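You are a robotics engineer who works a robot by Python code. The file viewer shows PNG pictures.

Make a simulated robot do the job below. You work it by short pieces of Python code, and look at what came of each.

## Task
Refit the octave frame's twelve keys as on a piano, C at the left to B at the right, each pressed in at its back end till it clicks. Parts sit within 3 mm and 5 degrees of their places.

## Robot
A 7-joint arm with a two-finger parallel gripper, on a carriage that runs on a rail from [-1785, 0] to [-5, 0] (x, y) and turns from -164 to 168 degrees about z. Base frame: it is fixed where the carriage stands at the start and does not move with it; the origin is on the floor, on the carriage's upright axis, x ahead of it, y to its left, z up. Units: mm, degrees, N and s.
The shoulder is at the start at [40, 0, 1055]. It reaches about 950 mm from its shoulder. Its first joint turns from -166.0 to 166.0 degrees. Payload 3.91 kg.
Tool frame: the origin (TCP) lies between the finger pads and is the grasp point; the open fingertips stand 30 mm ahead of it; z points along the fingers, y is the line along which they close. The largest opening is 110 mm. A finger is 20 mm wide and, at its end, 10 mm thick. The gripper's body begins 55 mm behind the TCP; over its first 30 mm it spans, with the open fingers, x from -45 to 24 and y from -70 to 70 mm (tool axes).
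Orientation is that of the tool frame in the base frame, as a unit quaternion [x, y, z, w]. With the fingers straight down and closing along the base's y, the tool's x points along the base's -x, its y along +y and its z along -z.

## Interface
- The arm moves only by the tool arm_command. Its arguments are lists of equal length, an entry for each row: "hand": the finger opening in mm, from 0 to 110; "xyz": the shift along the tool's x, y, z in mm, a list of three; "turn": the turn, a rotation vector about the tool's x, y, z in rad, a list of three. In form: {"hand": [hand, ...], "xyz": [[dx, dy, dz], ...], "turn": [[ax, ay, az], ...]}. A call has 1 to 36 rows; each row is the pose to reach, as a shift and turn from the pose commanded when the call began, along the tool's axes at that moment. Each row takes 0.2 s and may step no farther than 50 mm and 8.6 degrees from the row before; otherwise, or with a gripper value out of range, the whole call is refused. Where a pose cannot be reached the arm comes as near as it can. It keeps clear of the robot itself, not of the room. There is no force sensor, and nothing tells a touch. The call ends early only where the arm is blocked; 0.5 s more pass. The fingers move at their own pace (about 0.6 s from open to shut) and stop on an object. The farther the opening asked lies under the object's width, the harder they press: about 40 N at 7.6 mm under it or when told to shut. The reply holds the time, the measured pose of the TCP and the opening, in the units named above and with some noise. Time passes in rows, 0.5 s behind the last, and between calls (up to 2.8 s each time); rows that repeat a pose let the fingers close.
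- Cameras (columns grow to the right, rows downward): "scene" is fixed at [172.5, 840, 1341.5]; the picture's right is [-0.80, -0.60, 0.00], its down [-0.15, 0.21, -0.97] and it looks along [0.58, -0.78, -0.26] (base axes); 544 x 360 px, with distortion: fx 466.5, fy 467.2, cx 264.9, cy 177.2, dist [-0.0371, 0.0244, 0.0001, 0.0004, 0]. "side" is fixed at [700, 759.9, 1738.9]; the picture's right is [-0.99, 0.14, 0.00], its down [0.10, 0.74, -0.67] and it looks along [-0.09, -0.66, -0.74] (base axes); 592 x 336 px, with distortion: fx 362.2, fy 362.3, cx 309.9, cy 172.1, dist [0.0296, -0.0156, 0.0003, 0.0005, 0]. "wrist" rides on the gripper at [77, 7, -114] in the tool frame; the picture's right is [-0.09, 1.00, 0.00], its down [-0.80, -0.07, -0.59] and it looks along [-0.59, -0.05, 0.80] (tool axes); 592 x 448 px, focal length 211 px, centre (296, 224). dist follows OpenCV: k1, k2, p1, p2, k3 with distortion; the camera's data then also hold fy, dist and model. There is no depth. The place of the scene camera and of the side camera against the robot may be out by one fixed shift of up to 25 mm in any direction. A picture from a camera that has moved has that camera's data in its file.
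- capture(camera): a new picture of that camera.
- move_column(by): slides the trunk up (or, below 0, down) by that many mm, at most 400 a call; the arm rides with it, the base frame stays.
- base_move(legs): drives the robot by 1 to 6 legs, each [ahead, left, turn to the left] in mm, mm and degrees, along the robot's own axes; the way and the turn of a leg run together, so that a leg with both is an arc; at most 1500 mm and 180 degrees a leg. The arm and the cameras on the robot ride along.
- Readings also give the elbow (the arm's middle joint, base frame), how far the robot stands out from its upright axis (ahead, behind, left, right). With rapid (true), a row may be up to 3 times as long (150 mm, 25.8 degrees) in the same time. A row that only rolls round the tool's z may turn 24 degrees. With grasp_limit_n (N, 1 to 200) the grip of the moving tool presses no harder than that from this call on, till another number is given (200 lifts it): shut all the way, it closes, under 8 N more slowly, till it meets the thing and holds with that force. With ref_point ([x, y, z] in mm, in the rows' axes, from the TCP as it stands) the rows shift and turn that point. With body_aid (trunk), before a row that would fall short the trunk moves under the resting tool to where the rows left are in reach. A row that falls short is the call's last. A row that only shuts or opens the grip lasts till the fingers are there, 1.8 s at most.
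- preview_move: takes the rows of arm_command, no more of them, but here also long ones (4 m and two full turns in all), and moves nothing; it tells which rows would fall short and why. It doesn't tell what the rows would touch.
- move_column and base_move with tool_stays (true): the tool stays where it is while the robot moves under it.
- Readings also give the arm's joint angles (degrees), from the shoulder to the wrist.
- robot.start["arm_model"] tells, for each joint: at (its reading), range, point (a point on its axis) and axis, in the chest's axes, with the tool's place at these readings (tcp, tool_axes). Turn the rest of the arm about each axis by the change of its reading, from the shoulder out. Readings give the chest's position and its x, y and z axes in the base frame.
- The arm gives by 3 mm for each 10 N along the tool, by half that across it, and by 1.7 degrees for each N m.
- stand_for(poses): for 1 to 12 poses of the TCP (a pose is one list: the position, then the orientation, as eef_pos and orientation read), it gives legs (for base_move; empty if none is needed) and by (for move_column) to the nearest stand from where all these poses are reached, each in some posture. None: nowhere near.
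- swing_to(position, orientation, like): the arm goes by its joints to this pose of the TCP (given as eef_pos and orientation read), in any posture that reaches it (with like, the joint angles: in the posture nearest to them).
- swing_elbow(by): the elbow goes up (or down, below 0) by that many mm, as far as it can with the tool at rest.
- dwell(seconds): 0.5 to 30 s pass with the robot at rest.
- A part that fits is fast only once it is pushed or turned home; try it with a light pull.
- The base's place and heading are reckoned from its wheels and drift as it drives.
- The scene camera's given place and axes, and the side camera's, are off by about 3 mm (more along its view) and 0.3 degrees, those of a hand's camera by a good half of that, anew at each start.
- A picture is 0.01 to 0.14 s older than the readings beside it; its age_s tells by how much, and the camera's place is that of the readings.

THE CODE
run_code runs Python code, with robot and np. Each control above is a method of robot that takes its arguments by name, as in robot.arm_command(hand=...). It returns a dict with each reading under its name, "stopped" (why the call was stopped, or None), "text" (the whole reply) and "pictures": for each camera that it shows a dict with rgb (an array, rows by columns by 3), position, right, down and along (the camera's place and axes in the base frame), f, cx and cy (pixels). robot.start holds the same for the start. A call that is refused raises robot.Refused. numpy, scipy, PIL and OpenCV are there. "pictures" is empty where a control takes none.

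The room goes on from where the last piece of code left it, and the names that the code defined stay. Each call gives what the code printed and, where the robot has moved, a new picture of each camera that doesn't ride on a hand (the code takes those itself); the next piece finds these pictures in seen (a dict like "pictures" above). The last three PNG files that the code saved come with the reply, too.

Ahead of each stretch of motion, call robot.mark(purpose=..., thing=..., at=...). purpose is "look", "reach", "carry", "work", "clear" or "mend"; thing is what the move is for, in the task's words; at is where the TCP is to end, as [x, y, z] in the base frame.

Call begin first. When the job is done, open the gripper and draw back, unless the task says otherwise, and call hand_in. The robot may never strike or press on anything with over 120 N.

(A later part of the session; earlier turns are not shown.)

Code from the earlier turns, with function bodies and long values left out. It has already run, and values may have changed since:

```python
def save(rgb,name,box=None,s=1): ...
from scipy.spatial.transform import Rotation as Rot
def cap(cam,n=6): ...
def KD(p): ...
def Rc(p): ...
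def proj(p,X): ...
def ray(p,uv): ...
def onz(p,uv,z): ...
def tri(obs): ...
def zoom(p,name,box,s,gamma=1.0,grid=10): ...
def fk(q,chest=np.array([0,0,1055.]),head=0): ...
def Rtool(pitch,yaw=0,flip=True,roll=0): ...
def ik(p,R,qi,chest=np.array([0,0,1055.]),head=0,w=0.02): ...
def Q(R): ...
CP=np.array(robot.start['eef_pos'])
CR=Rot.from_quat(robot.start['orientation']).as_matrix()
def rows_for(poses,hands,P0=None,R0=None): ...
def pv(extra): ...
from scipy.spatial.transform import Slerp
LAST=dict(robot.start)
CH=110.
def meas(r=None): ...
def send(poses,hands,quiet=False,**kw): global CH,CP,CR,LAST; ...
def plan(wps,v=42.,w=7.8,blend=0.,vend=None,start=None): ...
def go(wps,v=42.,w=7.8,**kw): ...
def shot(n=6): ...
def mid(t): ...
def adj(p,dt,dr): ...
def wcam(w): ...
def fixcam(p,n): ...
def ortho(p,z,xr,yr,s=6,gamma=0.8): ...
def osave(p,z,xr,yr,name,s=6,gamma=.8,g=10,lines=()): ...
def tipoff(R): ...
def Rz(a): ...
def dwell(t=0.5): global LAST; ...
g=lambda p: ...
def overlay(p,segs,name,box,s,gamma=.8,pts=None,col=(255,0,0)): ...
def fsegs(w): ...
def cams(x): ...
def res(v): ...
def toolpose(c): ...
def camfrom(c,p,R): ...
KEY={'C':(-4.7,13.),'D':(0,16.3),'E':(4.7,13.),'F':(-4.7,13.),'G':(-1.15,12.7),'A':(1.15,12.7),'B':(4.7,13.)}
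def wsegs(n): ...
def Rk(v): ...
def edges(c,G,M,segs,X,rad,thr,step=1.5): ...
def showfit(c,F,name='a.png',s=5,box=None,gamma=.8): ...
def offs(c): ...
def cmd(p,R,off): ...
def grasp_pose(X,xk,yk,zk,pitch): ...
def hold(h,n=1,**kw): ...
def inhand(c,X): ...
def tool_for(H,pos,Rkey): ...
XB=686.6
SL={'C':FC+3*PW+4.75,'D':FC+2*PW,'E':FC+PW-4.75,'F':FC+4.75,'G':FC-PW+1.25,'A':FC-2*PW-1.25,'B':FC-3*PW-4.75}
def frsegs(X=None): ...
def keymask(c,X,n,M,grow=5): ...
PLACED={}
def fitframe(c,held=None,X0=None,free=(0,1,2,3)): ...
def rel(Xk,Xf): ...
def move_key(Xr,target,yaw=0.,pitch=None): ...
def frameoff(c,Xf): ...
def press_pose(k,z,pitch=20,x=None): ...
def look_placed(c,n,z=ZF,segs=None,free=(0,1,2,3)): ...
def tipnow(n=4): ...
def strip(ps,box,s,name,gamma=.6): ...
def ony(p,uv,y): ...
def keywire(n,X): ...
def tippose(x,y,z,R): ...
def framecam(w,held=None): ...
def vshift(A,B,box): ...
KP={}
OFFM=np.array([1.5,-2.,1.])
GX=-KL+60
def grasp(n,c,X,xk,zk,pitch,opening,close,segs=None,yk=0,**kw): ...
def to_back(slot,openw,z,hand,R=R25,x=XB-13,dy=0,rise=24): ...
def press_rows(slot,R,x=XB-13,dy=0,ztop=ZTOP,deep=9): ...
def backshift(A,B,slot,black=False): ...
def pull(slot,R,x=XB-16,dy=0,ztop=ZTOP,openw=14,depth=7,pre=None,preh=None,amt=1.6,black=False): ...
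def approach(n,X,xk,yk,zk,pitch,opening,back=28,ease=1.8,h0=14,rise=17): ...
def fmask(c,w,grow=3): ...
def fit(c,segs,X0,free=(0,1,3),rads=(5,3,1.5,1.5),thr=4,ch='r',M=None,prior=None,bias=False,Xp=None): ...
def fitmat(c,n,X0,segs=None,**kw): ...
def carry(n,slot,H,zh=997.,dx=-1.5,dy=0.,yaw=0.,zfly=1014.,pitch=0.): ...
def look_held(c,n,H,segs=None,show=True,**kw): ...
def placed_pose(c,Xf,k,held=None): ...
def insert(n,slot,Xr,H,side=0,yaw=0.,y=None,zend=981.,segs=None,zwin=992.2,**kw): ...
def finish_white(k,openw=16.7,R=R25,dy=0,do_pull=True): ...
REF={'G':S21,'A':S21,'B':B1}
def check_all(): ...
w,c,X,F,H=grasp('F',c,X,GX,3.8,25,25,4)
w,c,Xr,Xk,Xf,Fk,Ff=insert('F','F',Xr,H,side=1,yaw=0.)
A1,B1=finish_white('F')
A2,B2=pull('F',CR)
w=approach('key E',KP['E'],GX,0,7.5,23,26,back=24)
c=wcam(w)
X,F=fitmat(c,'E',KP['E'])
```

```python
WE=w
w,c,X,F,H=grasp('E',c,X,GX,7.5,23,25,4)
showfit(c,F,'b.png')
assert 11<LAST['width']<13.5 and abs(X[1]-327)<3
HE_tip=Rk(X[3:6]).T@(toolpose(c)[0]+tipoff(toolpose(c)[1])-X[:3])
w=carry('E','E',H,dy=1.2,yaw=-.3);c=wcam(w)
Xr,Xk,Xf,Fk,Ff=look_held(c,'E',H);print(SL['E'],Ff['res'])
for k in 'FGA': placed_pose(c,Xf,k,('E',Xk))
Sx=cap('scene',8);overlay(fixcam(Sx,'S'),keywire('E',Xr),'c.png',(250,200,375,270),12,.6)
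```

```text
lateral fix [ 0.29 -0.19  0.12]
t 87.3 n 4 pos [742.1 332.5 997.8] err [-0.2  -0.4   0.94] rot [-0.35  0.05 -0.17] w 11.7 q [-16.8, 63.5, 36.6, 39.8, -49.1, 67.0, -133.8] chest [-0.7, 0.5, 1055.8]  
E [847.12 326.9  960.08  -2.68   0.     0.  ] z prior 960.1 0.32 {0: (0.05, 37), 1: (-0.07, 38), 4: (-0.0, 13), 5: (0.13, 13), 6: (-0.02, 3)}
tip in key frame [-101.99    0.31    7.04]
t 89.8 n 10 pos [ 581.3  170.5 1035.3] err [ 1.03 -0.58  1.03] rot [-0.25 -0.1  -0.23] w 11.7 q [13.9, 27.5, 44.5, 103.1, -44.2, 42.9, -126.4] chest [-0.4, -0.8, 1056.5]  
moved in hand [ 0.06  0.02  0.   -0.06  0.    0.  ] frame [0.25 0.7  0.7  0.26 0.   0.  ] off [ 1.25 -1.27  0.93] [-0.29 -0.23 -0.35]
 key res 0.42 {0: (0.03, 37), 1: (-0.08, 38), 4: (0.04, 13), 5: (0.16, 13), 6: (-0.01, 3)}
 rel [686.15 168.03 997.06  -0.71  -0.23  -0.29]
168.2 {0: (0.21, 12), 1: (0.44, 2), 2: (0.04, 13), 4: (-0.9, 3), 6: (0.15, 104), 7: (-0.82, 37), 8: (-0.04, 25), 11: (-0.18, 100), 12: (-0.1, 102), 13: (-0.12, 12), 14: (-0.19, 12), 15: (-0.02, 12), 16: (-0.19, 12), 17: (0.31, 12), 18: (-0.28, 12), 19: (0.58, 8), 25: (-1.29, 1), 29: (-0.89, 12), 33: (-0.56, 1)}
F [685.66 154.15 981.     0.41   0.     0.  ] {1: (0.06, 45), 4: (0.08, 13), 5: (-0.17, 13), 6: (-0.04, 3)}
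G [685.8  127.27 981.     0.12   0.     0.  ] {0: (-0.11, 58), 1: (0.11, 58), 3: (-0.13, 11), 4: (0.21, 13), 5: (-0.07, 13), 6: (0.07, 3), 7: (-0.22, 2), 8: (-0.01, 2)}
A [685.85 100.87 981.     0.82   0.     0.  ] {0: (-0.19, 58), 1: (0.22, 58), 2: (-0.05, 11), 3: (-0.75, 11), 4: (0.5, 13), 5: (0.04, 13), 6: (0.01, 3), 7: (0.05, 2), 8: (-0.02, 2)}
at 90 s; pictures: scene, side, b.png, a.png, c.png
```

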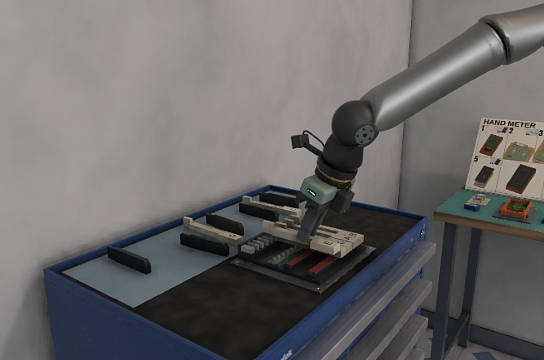

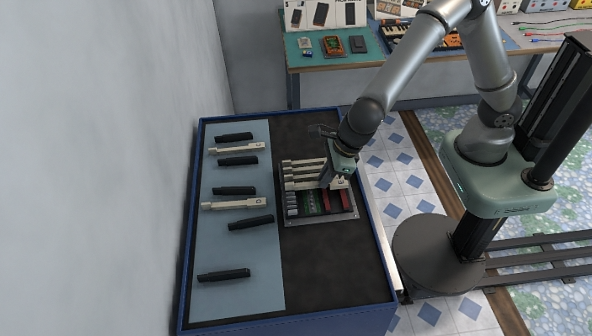

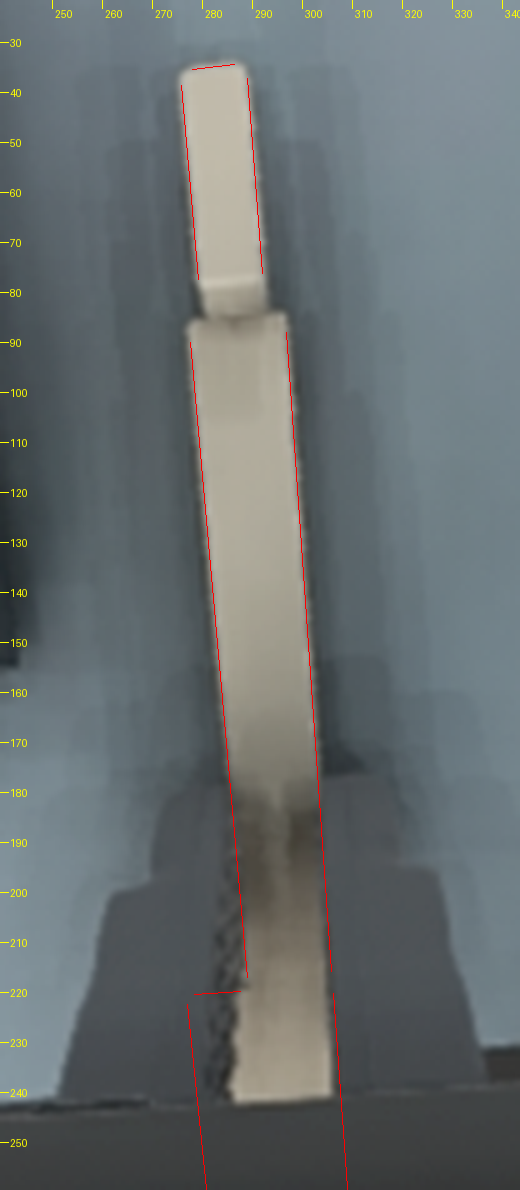

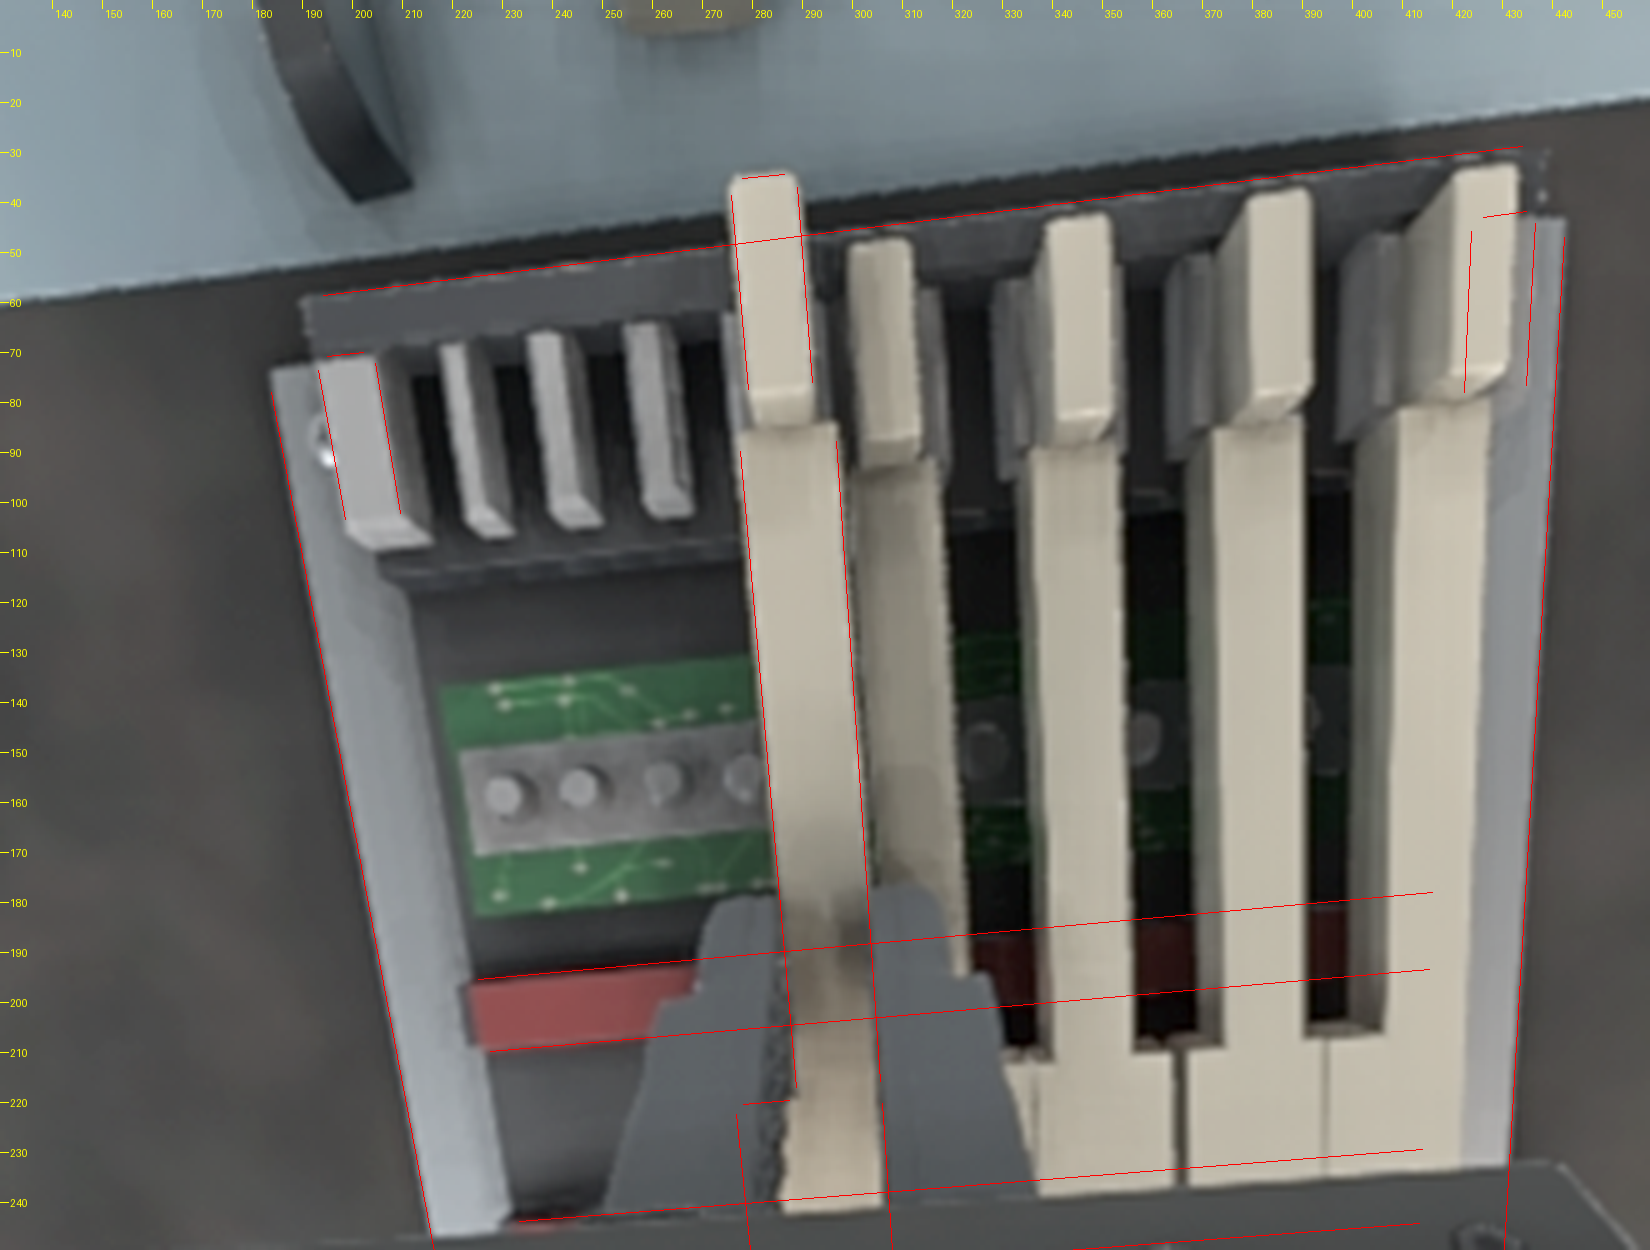

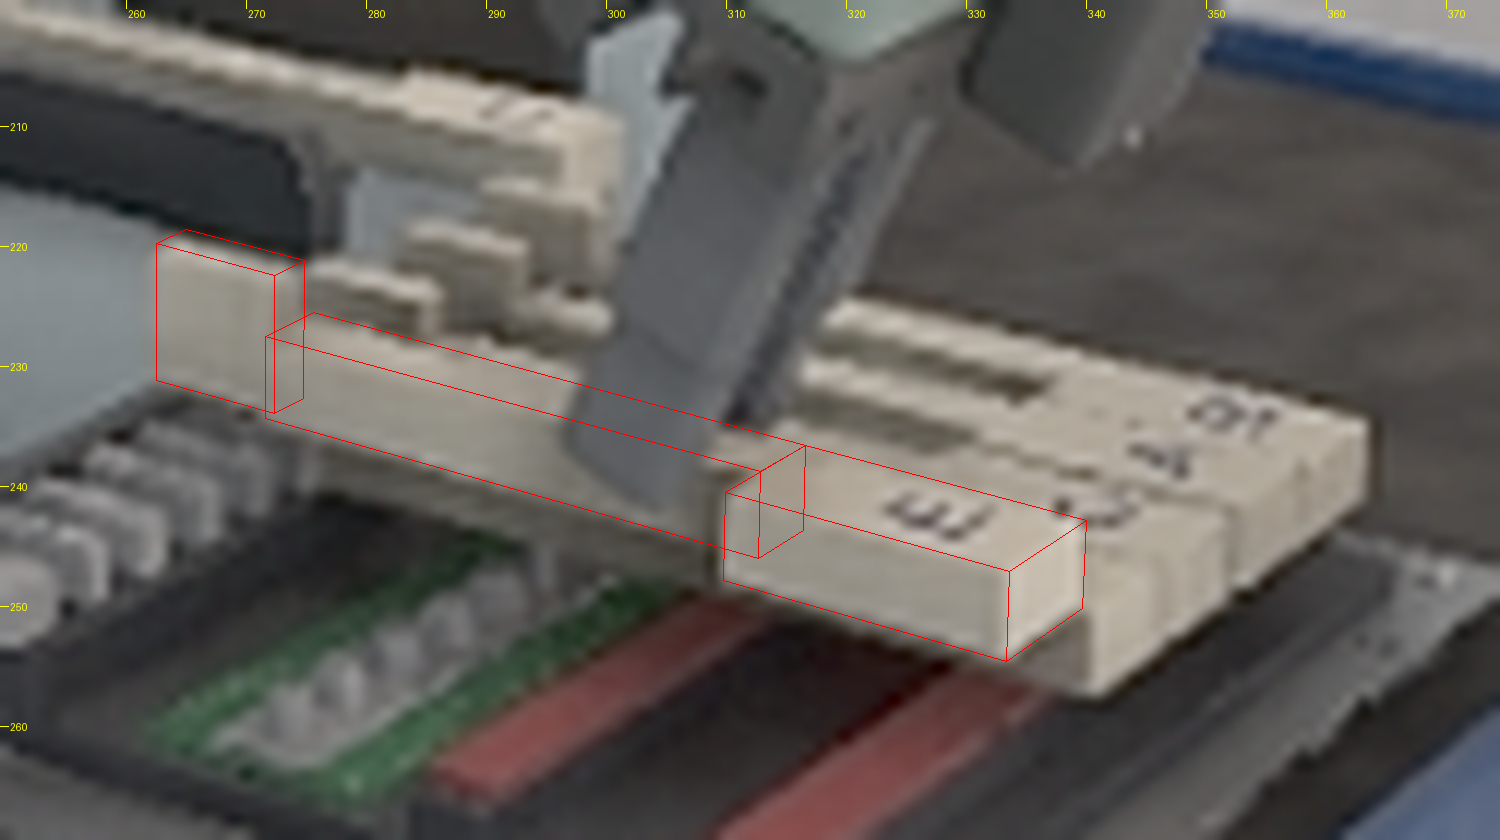

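```python
ps=[move_key(Xr,[685.0,168.8,995.3],-.45,0),move_key(Xr,[685.0,168.8,992.2],-.45,0),move_key(Xr,[685.,168.2,991.2],-.25,.3),
    move_key(Xr,[685.,168.2,986],-.2,2.3),move_key(Xr,[685.3,168.2,981.7],-.1,3.9)]
send(ps,[CH]*5)
w=shot(6);c=wcam(w);Xr,Xk,Xf,Fk,Ff=look_held(c,'E',H)
Sx=cap('scene',8);overlay(fixcam(Sx,'S'),keywire('E',Xr),'c.png',(250,200,375,270),12,.6)
```

```text
t 91.1 n 5 pos [ 583.2  168.7 1028.6] err [ 0.85 -1.43  2.16] rot [ 0.08 -0.16 -0.31] w 11.7 q [14.9, 30.2, 45.9, 100.4, -41.2, 46.5, -130.3] chest [-0.4, -0.8, 1056.5]  
moved in hand [ 0.31  0.05  0.   -0.07  0.    0.  ] frame [-0.83 -0.86  0.11  0.21  0.    0.  ] off [ 1.08 -1.4   1.51] [ 0.1  -0.22 -0.47]
 key res 0.35 {0: (0.03, 37), 1: (-0.09, 38), 4: (-0.04, 13), 5: (0.08, 13), 6: (0.02, 3)}
 rel [685.29 168.16 982.35  -0.22   3.92   0.13]
at 91 s; pictures: scene, side, a.png, c.png
```

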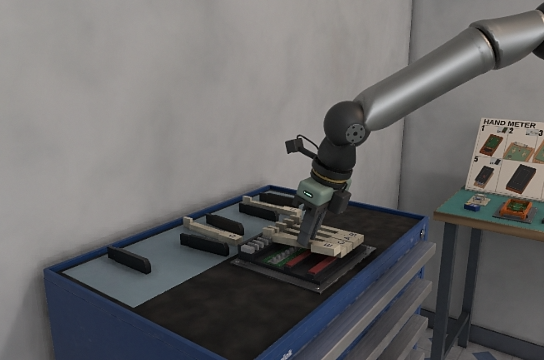

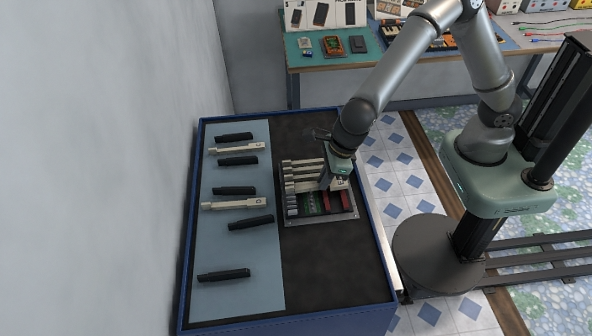

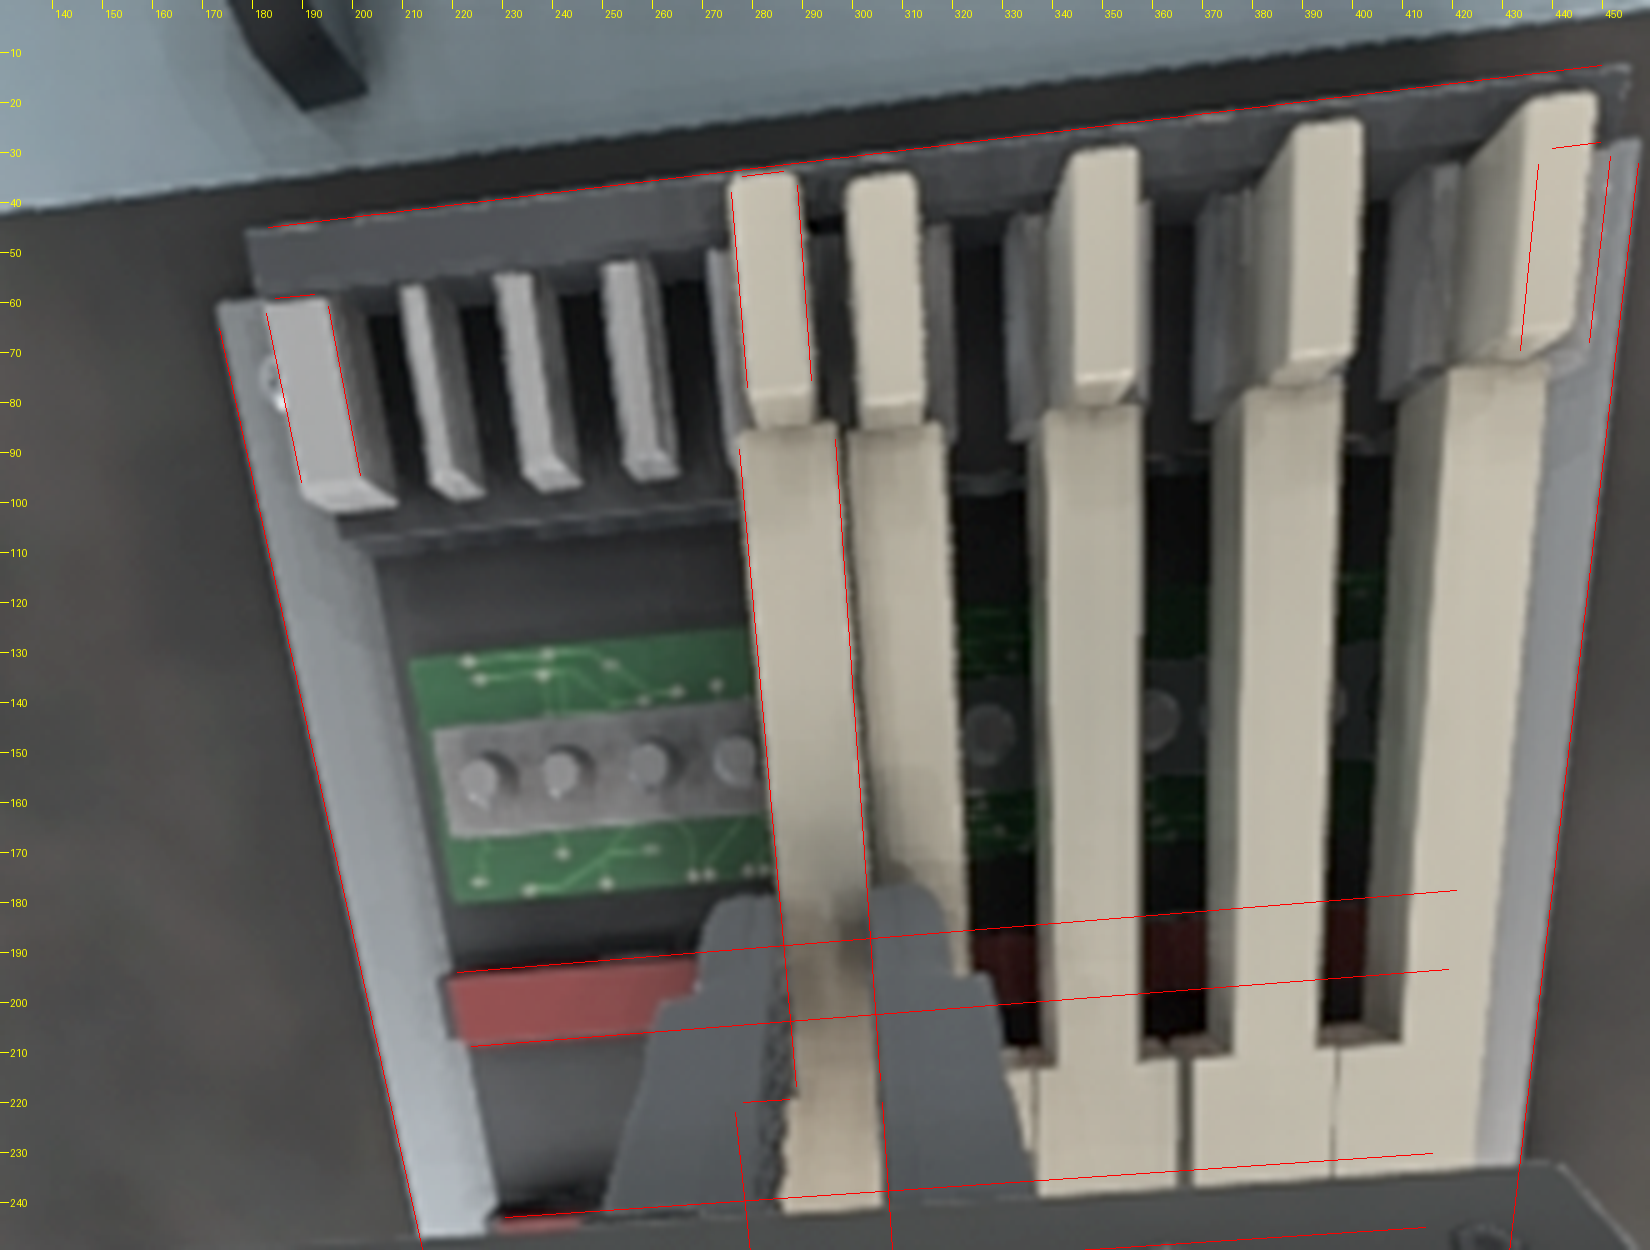

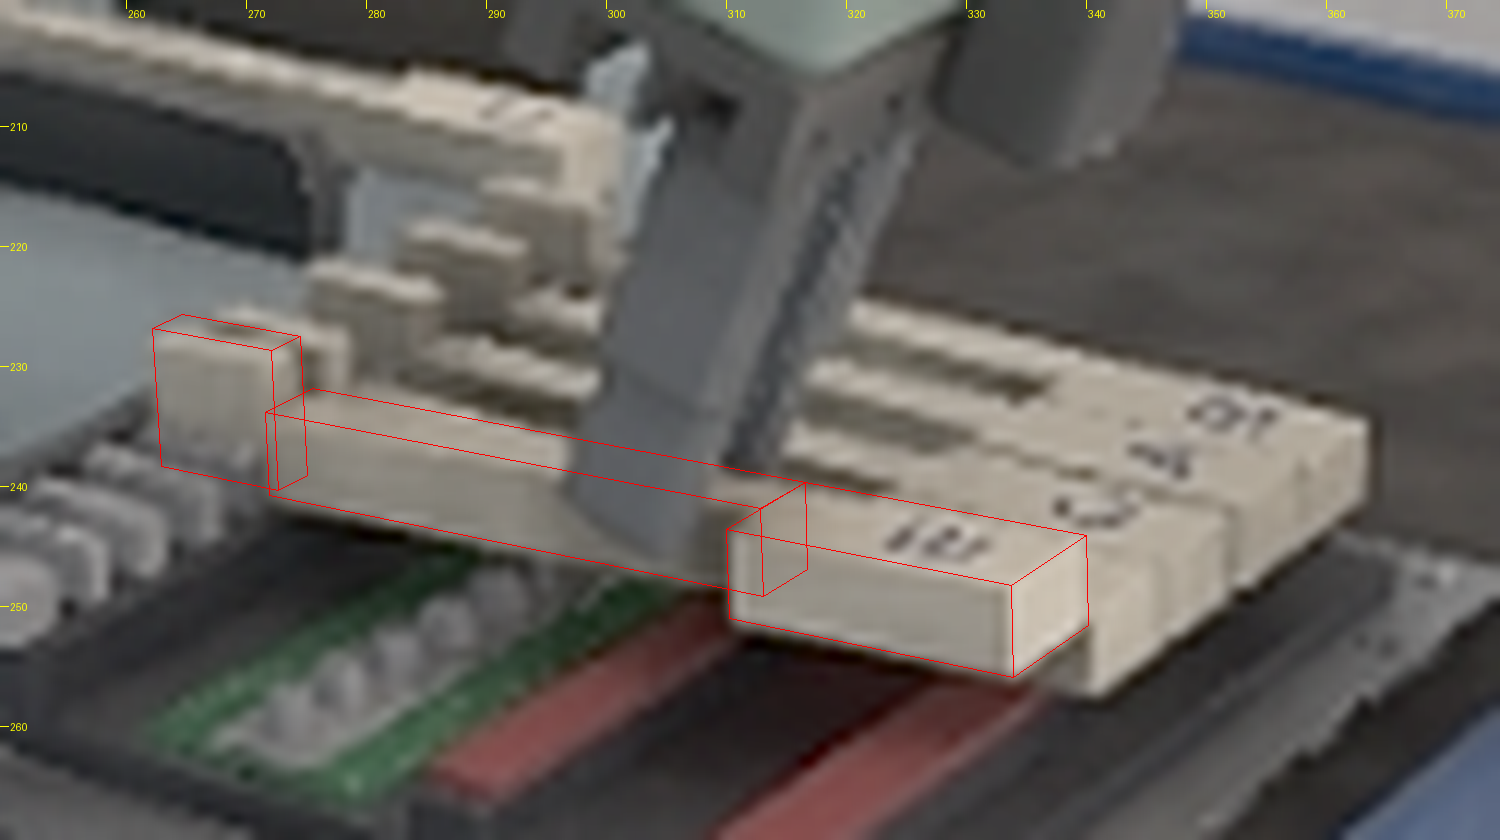

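```python
robot.mark(purpose='clear',thing='key E',at=[float(v) for v in CP+[0,0,14]])
send([(CP,CR),(CP+[2,0,14],CR)],[17,17])
PLACED['E']=np.array([XB-.6,SL['E'],981,0,0,0])
w=shot(6);c=wcam(w);Xf,Ff=fitframe(c)
for k in 'EFG': r_=placed_pose(c,Xf,k)
SE=cap('scene',10);overlay(fixcam(SE,'S'),keywire('E',PLACED['E']),'c.png',(250,200,375,270),12,.6)
zoom(w,'a.png',(170,0,460,250),5,.7)
```

```text
t 92.2 n 2 pos [ 584.9  170.6 1041.9] err [0.55 0.47 1.46] rot [ 0.06 -0.16 -0.2 ] w 16.9 q [15.4, 29.6, 46.7, 99.0, -40.0, 48.2, -131.7] chest [-0.2, -0.7, 1056.5]  
E [686.43 167.62 981.    -0.79   0.     0.  ] {0: (0.15, 57), 1: (-0.17, 58), 3: (0.2, 12), 4: (-0.29, 13), 5: (0.16, 13), 6: (0.07, 3), 7: (-0.81, 2)}
F [685.85 153.96 981.     0.47   0.     0.  ] {0: (-0.13, 37), 1: (0.09, 40), 4: (0.12, 13), 5: (-0.03, 13), 6: (0.06, 3)}
G [685.97 127.05 981.     0.14   0.     0.  ] {0: (-0.1, 54), 1: (0.11, 58), 3: (-0.16, 13), 4: (0.2, 12), 5: (-0.13, 13), 6: (-0.03, 3), 8: (-0.12, 2)}
at 92 s; pictures: scene, side, c.png, a.png
```

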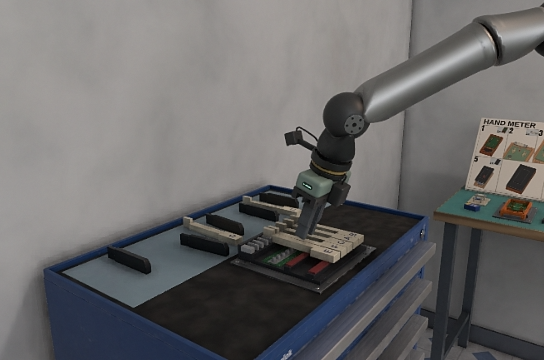

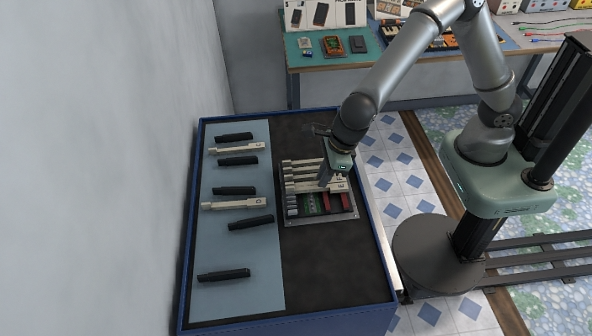

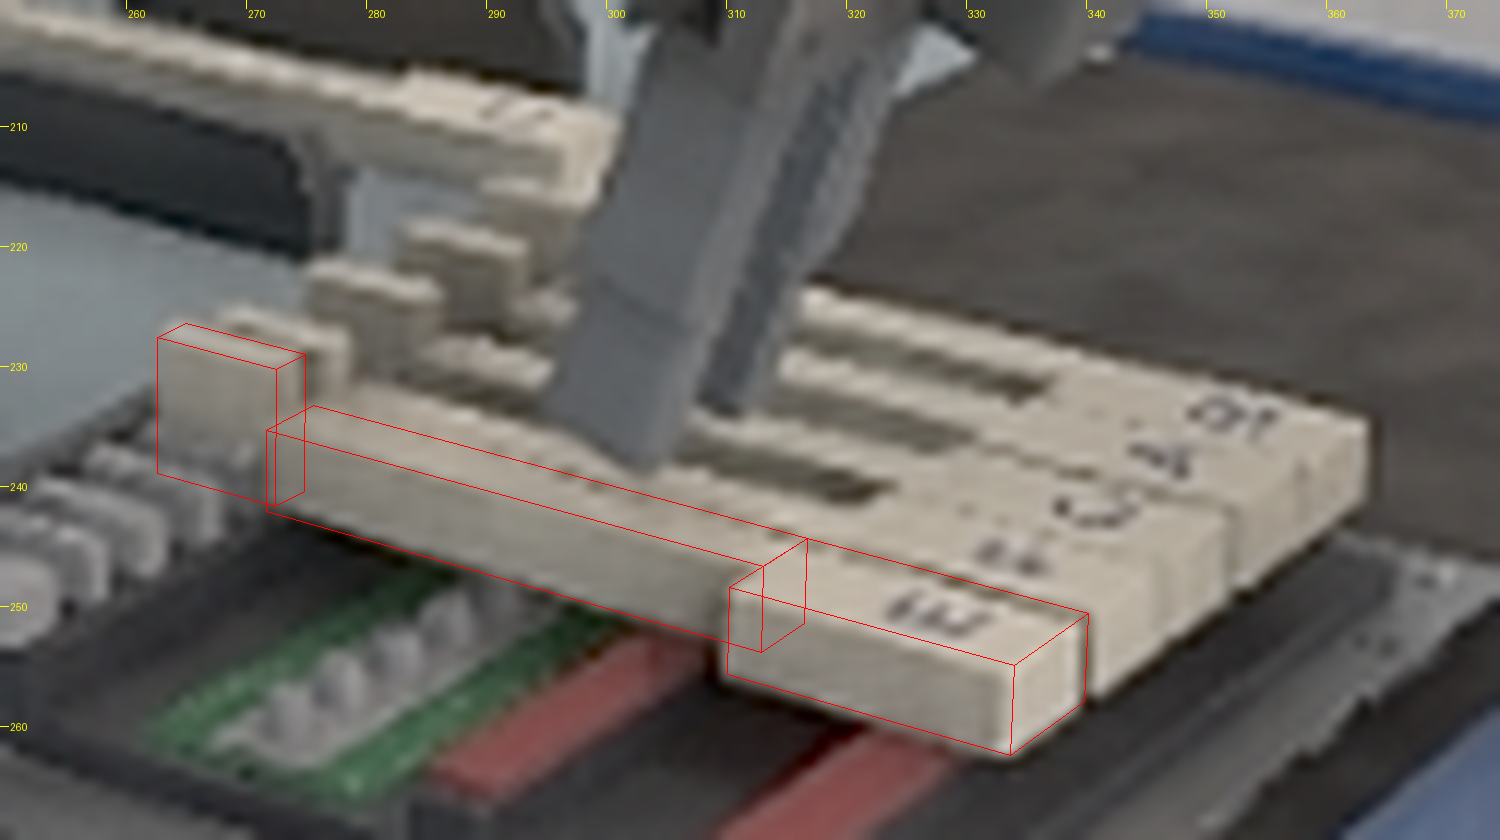

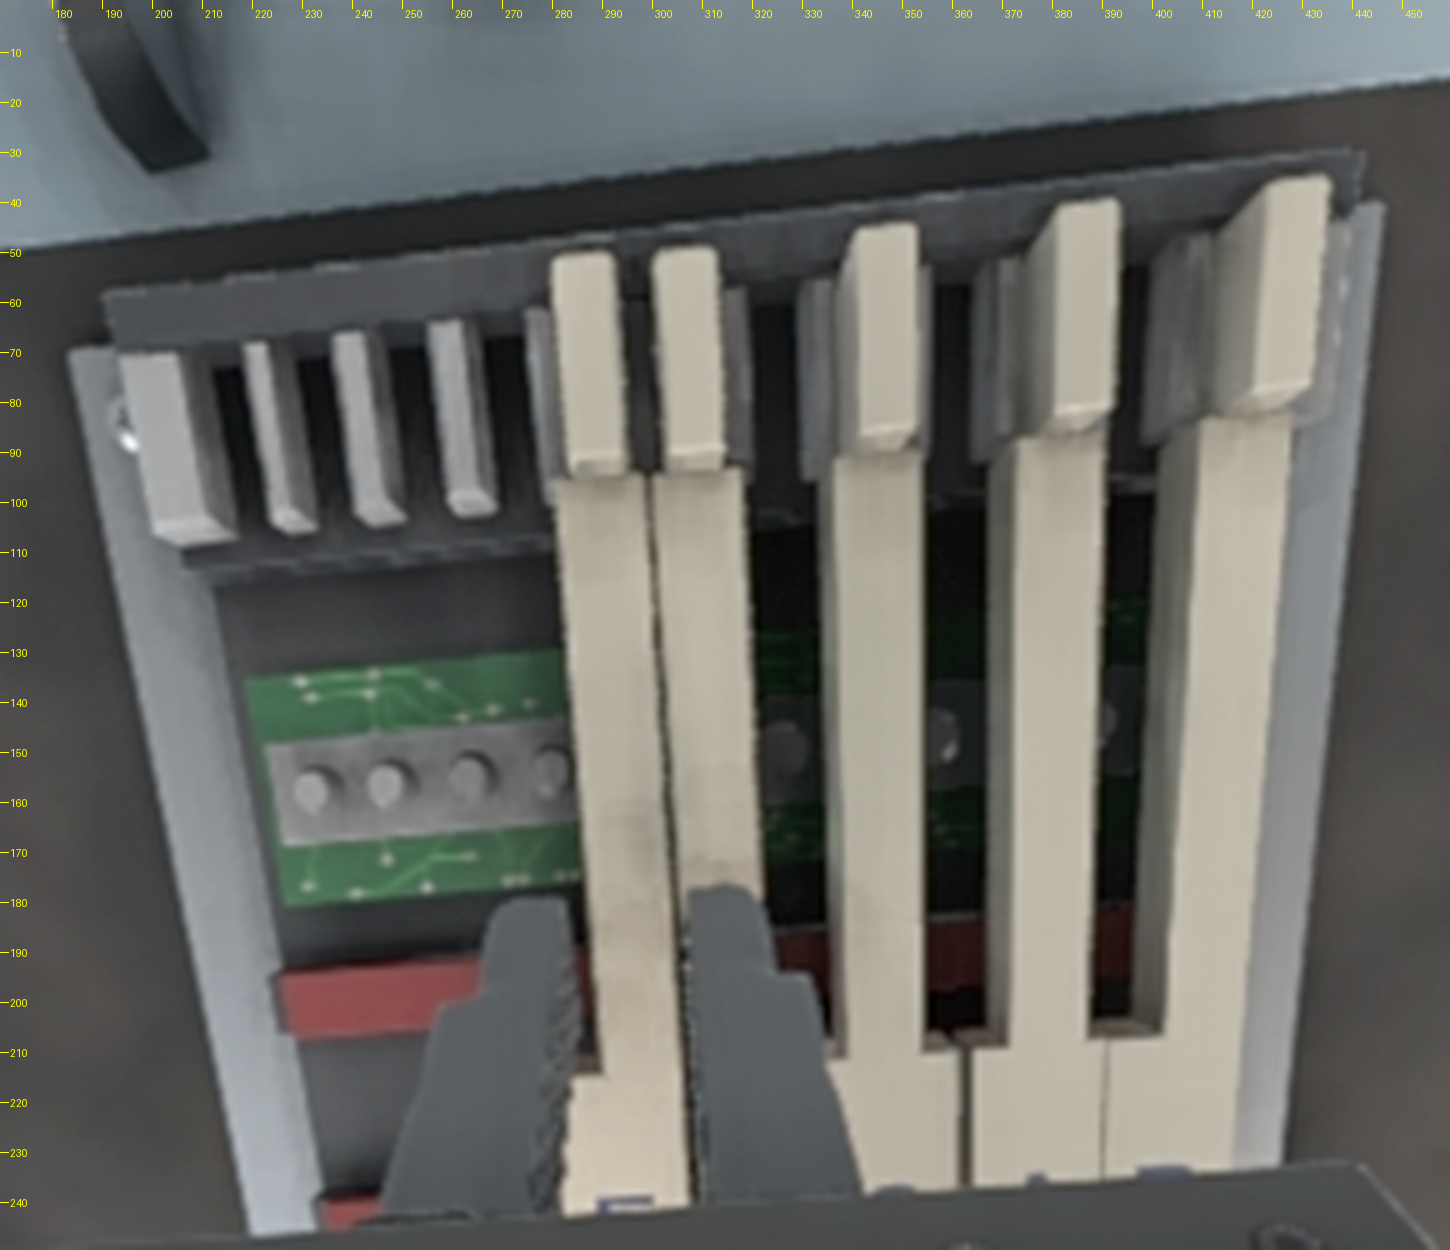

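```python
def approach(n,X,xk,yk,zk,pitch,opening,back=28,ease=1.8,h0=14,rise=17,zvia=1040):
    Pg,Rg=grasp_pose(X,xk,yk,zk,pitch);Pg=Pg-OFFM;Ph=Pg-back*Rg[:,2]
    P0=CP-[0,0,ease]
    up=P0+[0,0,rise];d=Ph-up;d[2]=0;L=np.linalg.norm(d)
    via=Ph-d/L*min(35,L*.35);via[2]=max(Ph[2]+16,zvia)
    Rm=Slerp([0,1],Rot.from_matrix([CR,Rg]))(.8).as_matrix()
    if ease:
        p1,h1=plan([(up+d/L*3,CR,h0),(via,Rm,opening),(Ph,Rg,opening)],v=36,start=(P0+[0,0,9],CR,h0))
        p1=[(P0,CR),(P0,CR),(P0,CR),(P0+[0,0,9],CR)]+p1;h1=[CH,CH,h0,h0]+h1
    else:
        p1,h1=plan([(up+d/L*25,CR,CH),(via,Rm,opening),(Ph,Rg,opening)],v=36)
    t=robot.preview_move(**rows_for(p1+[(Pg,Rg)],h1+[opening]))['text']
    if 'every row' not in t: print(t);return None
    robot.mark(purpose='reach',thing=n,at=[float(v) for v in Pg])
    send(p1,h1);return shot(6)
OFFM=np.array([0,-1.6,1.5])
w=approach('key D',KP['D'],GX,0,3.8,25,29,ease=0,rise=12,zvia=1048);c=wcam(w);WD=w
X,F=fitmat(c,'D',KP['D']);print(offs(c)[0],np.degrees(Rot.from_matrix(offs(c)[1]).as_rotvec()));showfit(c,F,box=(170,0,420,250))
```

```text
t 94.2 n 7 pos [ 784.6  178.7 1019.9] err [ 0.4  -1.45  1.31] rot [-0.   -0.07 -0.24] w 28.6 q [0.4, 57.1, 38.8, 51.8, -47.3, 58.9, -142.9] chest [-0.2, -0.8, 1056.5]  
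D [904.71 173.46 959.6   -1.86   0.     0.  ] z prior 959.8 -0.03 {0: (-0.13, 58), 1: (-0.26, 58), 2: (0.04, 20), 3: (0.09, 20), 4: (0.19, 13), 5: (0.33, 13), 6: (-0.09, 3), 7: (-0.06, 2), 8: (0.12, 2)}
[ 1.78 -2.34  1.47] [ 0.09 -0.19 -0.06]
at 94 s; pictures: scene, side, a.png
```

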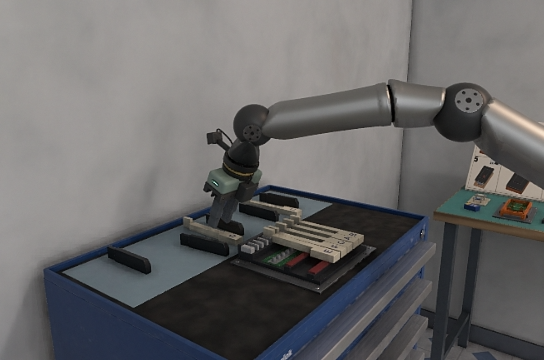

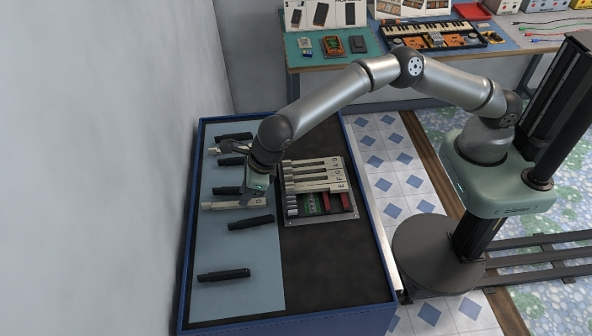

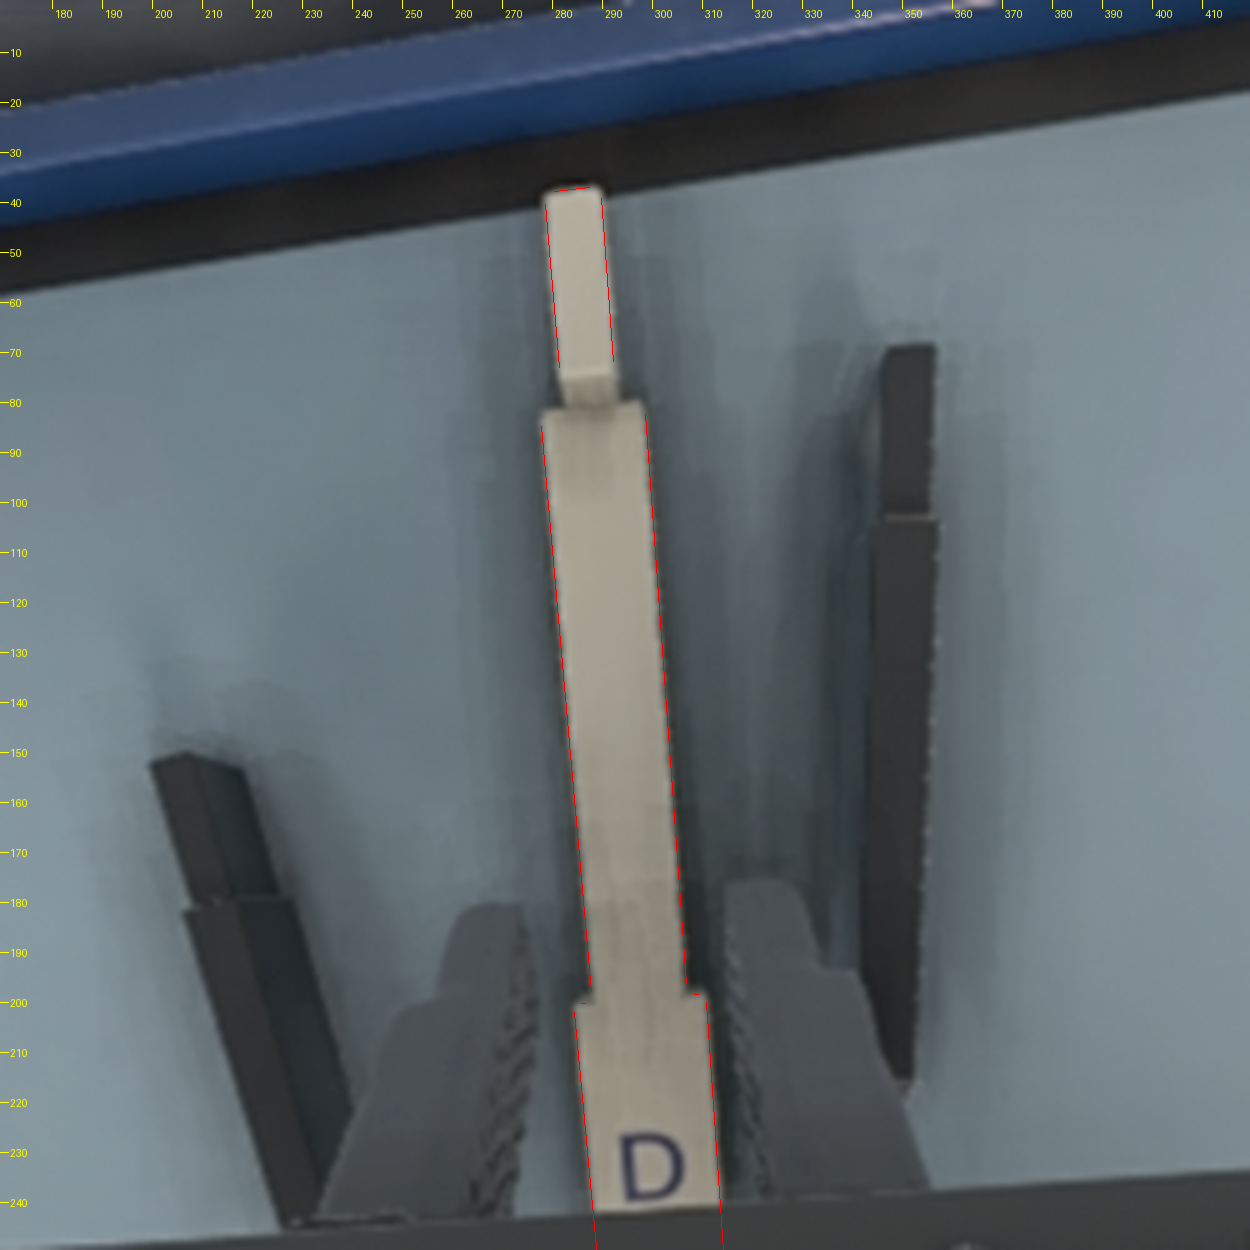

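```python
KEY['D']=(0,15.7)
X,F=fitmat(c,'D',X)
w,c,X,F,H=grasp('D',c,X,GX,3.8,25,26.5,7)
showfit(c,F,'b.png')
assert 13.5<LAST['width']<16.5 and abs(X[1]-174)<3
OFFF=np.array([.7,-1.1,1.2])
w=carry('D','D',H,dy=1.3,yaw=-.7);c=wcam(w)
Xr,Xk,Xf,Fk,Ff=look_held(c,'D',H);print(SL['D'],Ff['res'])
for k in 'EFG': placed_pose(c,Xf,k,('D',Xk))
```

```text
D [904.57 173.45 959.65  -1.87   0.     0.  ] z prior 959.8 0.15 {0: (0.07, 58), 1: (-0.07, 58), 2: (-0.14, 20), 3: (-0.09, 20), 4: (0.04, 13), 5: (0.13, 13), 6: (-0.07, 3), 7: (-0.1, 2), 8: (0.12, 2)}
lateral fix [ 0.07 -0.47  0.04]
t 95.8 n 5 pos [796.8 177.1 994.8] err [ 0.87 -2.17  1.41] rot [-0.02 -0.01 -0.33] w 14.5 q [-0.7, 60.6, 38.0, 48.3, -47.8, 58.5, -143.9] chest [-0.3, -0.8, 1056.5]  
D [902.03 173.79 961.13  -2.04   0.     0.  ] z prior 961.2 0.17 {0: (-0.05, 38), 1: (-0.12, 38), 4: (0.06, 13), 5: (0.21, 13), 6: (0.02, 3)}
tip in key frame [-102.85    0.24    3.69]
t 98.3 n 10 pos [ 578.9  199.9 1033.6] err [ 0.9  -0.62  2.69] rot [ 0.01 -0.28 -0.28] w 14.5 q [8.5, 27.7, 42.2, 102.8, -47.5, 42.1, -119.9] chest [-0.4, -0.8, 1056.3]  
moved in hand [-0.2  -0.06  0.   -0.05  0.    0.  ] frame [-0.39 -0.3   0.34  0.13  0.    0.  ] off [ 1.41 -1.29  2.15] [-0.05 -0.35 -0.5 ]
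 key res 0.31 {0: (-0.06, 38), 1: (-0.14, 38), 4: (0.16, 13), 5: (0.36, 13), 6: (0.0, 3)}
 rel [685.8  196.59 998.6   -1.25  -0.35  -0.04]
196.5 {0: (0.51, 13), 1: (0.51, 1), 2: (0.1, 13), 4: (-0.77, 3), 6: (0.07, 62), 7: (-0.93, 10), 8: (0.19, 6), 11: (-0.12, 99), 12: (-0.05, 107), 13: (0.26, 12), 14: (-0.26, 12), 15: (0.49, 7), 18: (0.92, 2), 19: (1.2, 1), 25: (-1.19, 1)}
E [686.72 167.58 981.    -0.81   0.     0.  ] {0: (0.04, 44), 1: (-0.01, 58), 3: (-0.01, 7), 4: (-0.1, 13), 5: (0.02, 13), 6: (-0.0, 3)}
F [685.69 153.85 981.     0.08   0.     0.  ] {0: (-0.15, 58), 1: (0.49, 58), 2: (0.04, 11), 3: (-0.78, 12), 4: (0.13, 13), 5: (-0.45, 13), 6: (-0.03, 3), 7: (0.03, 4)}
G [685.69 127.29 981.     0.21   0.     0.  ] {0: (0.04, 58), 1: (0.11, 58), 2: (-0.19, 12), 3: (-0.23, 12), 4: (0.23, 13), 5: (-0.01, 13), 6: (0.01, 3), 7: (-0.09, 2), 8: (0.02, 2)}
at 98 s; pictures: scene, side, b.png, a.png
```

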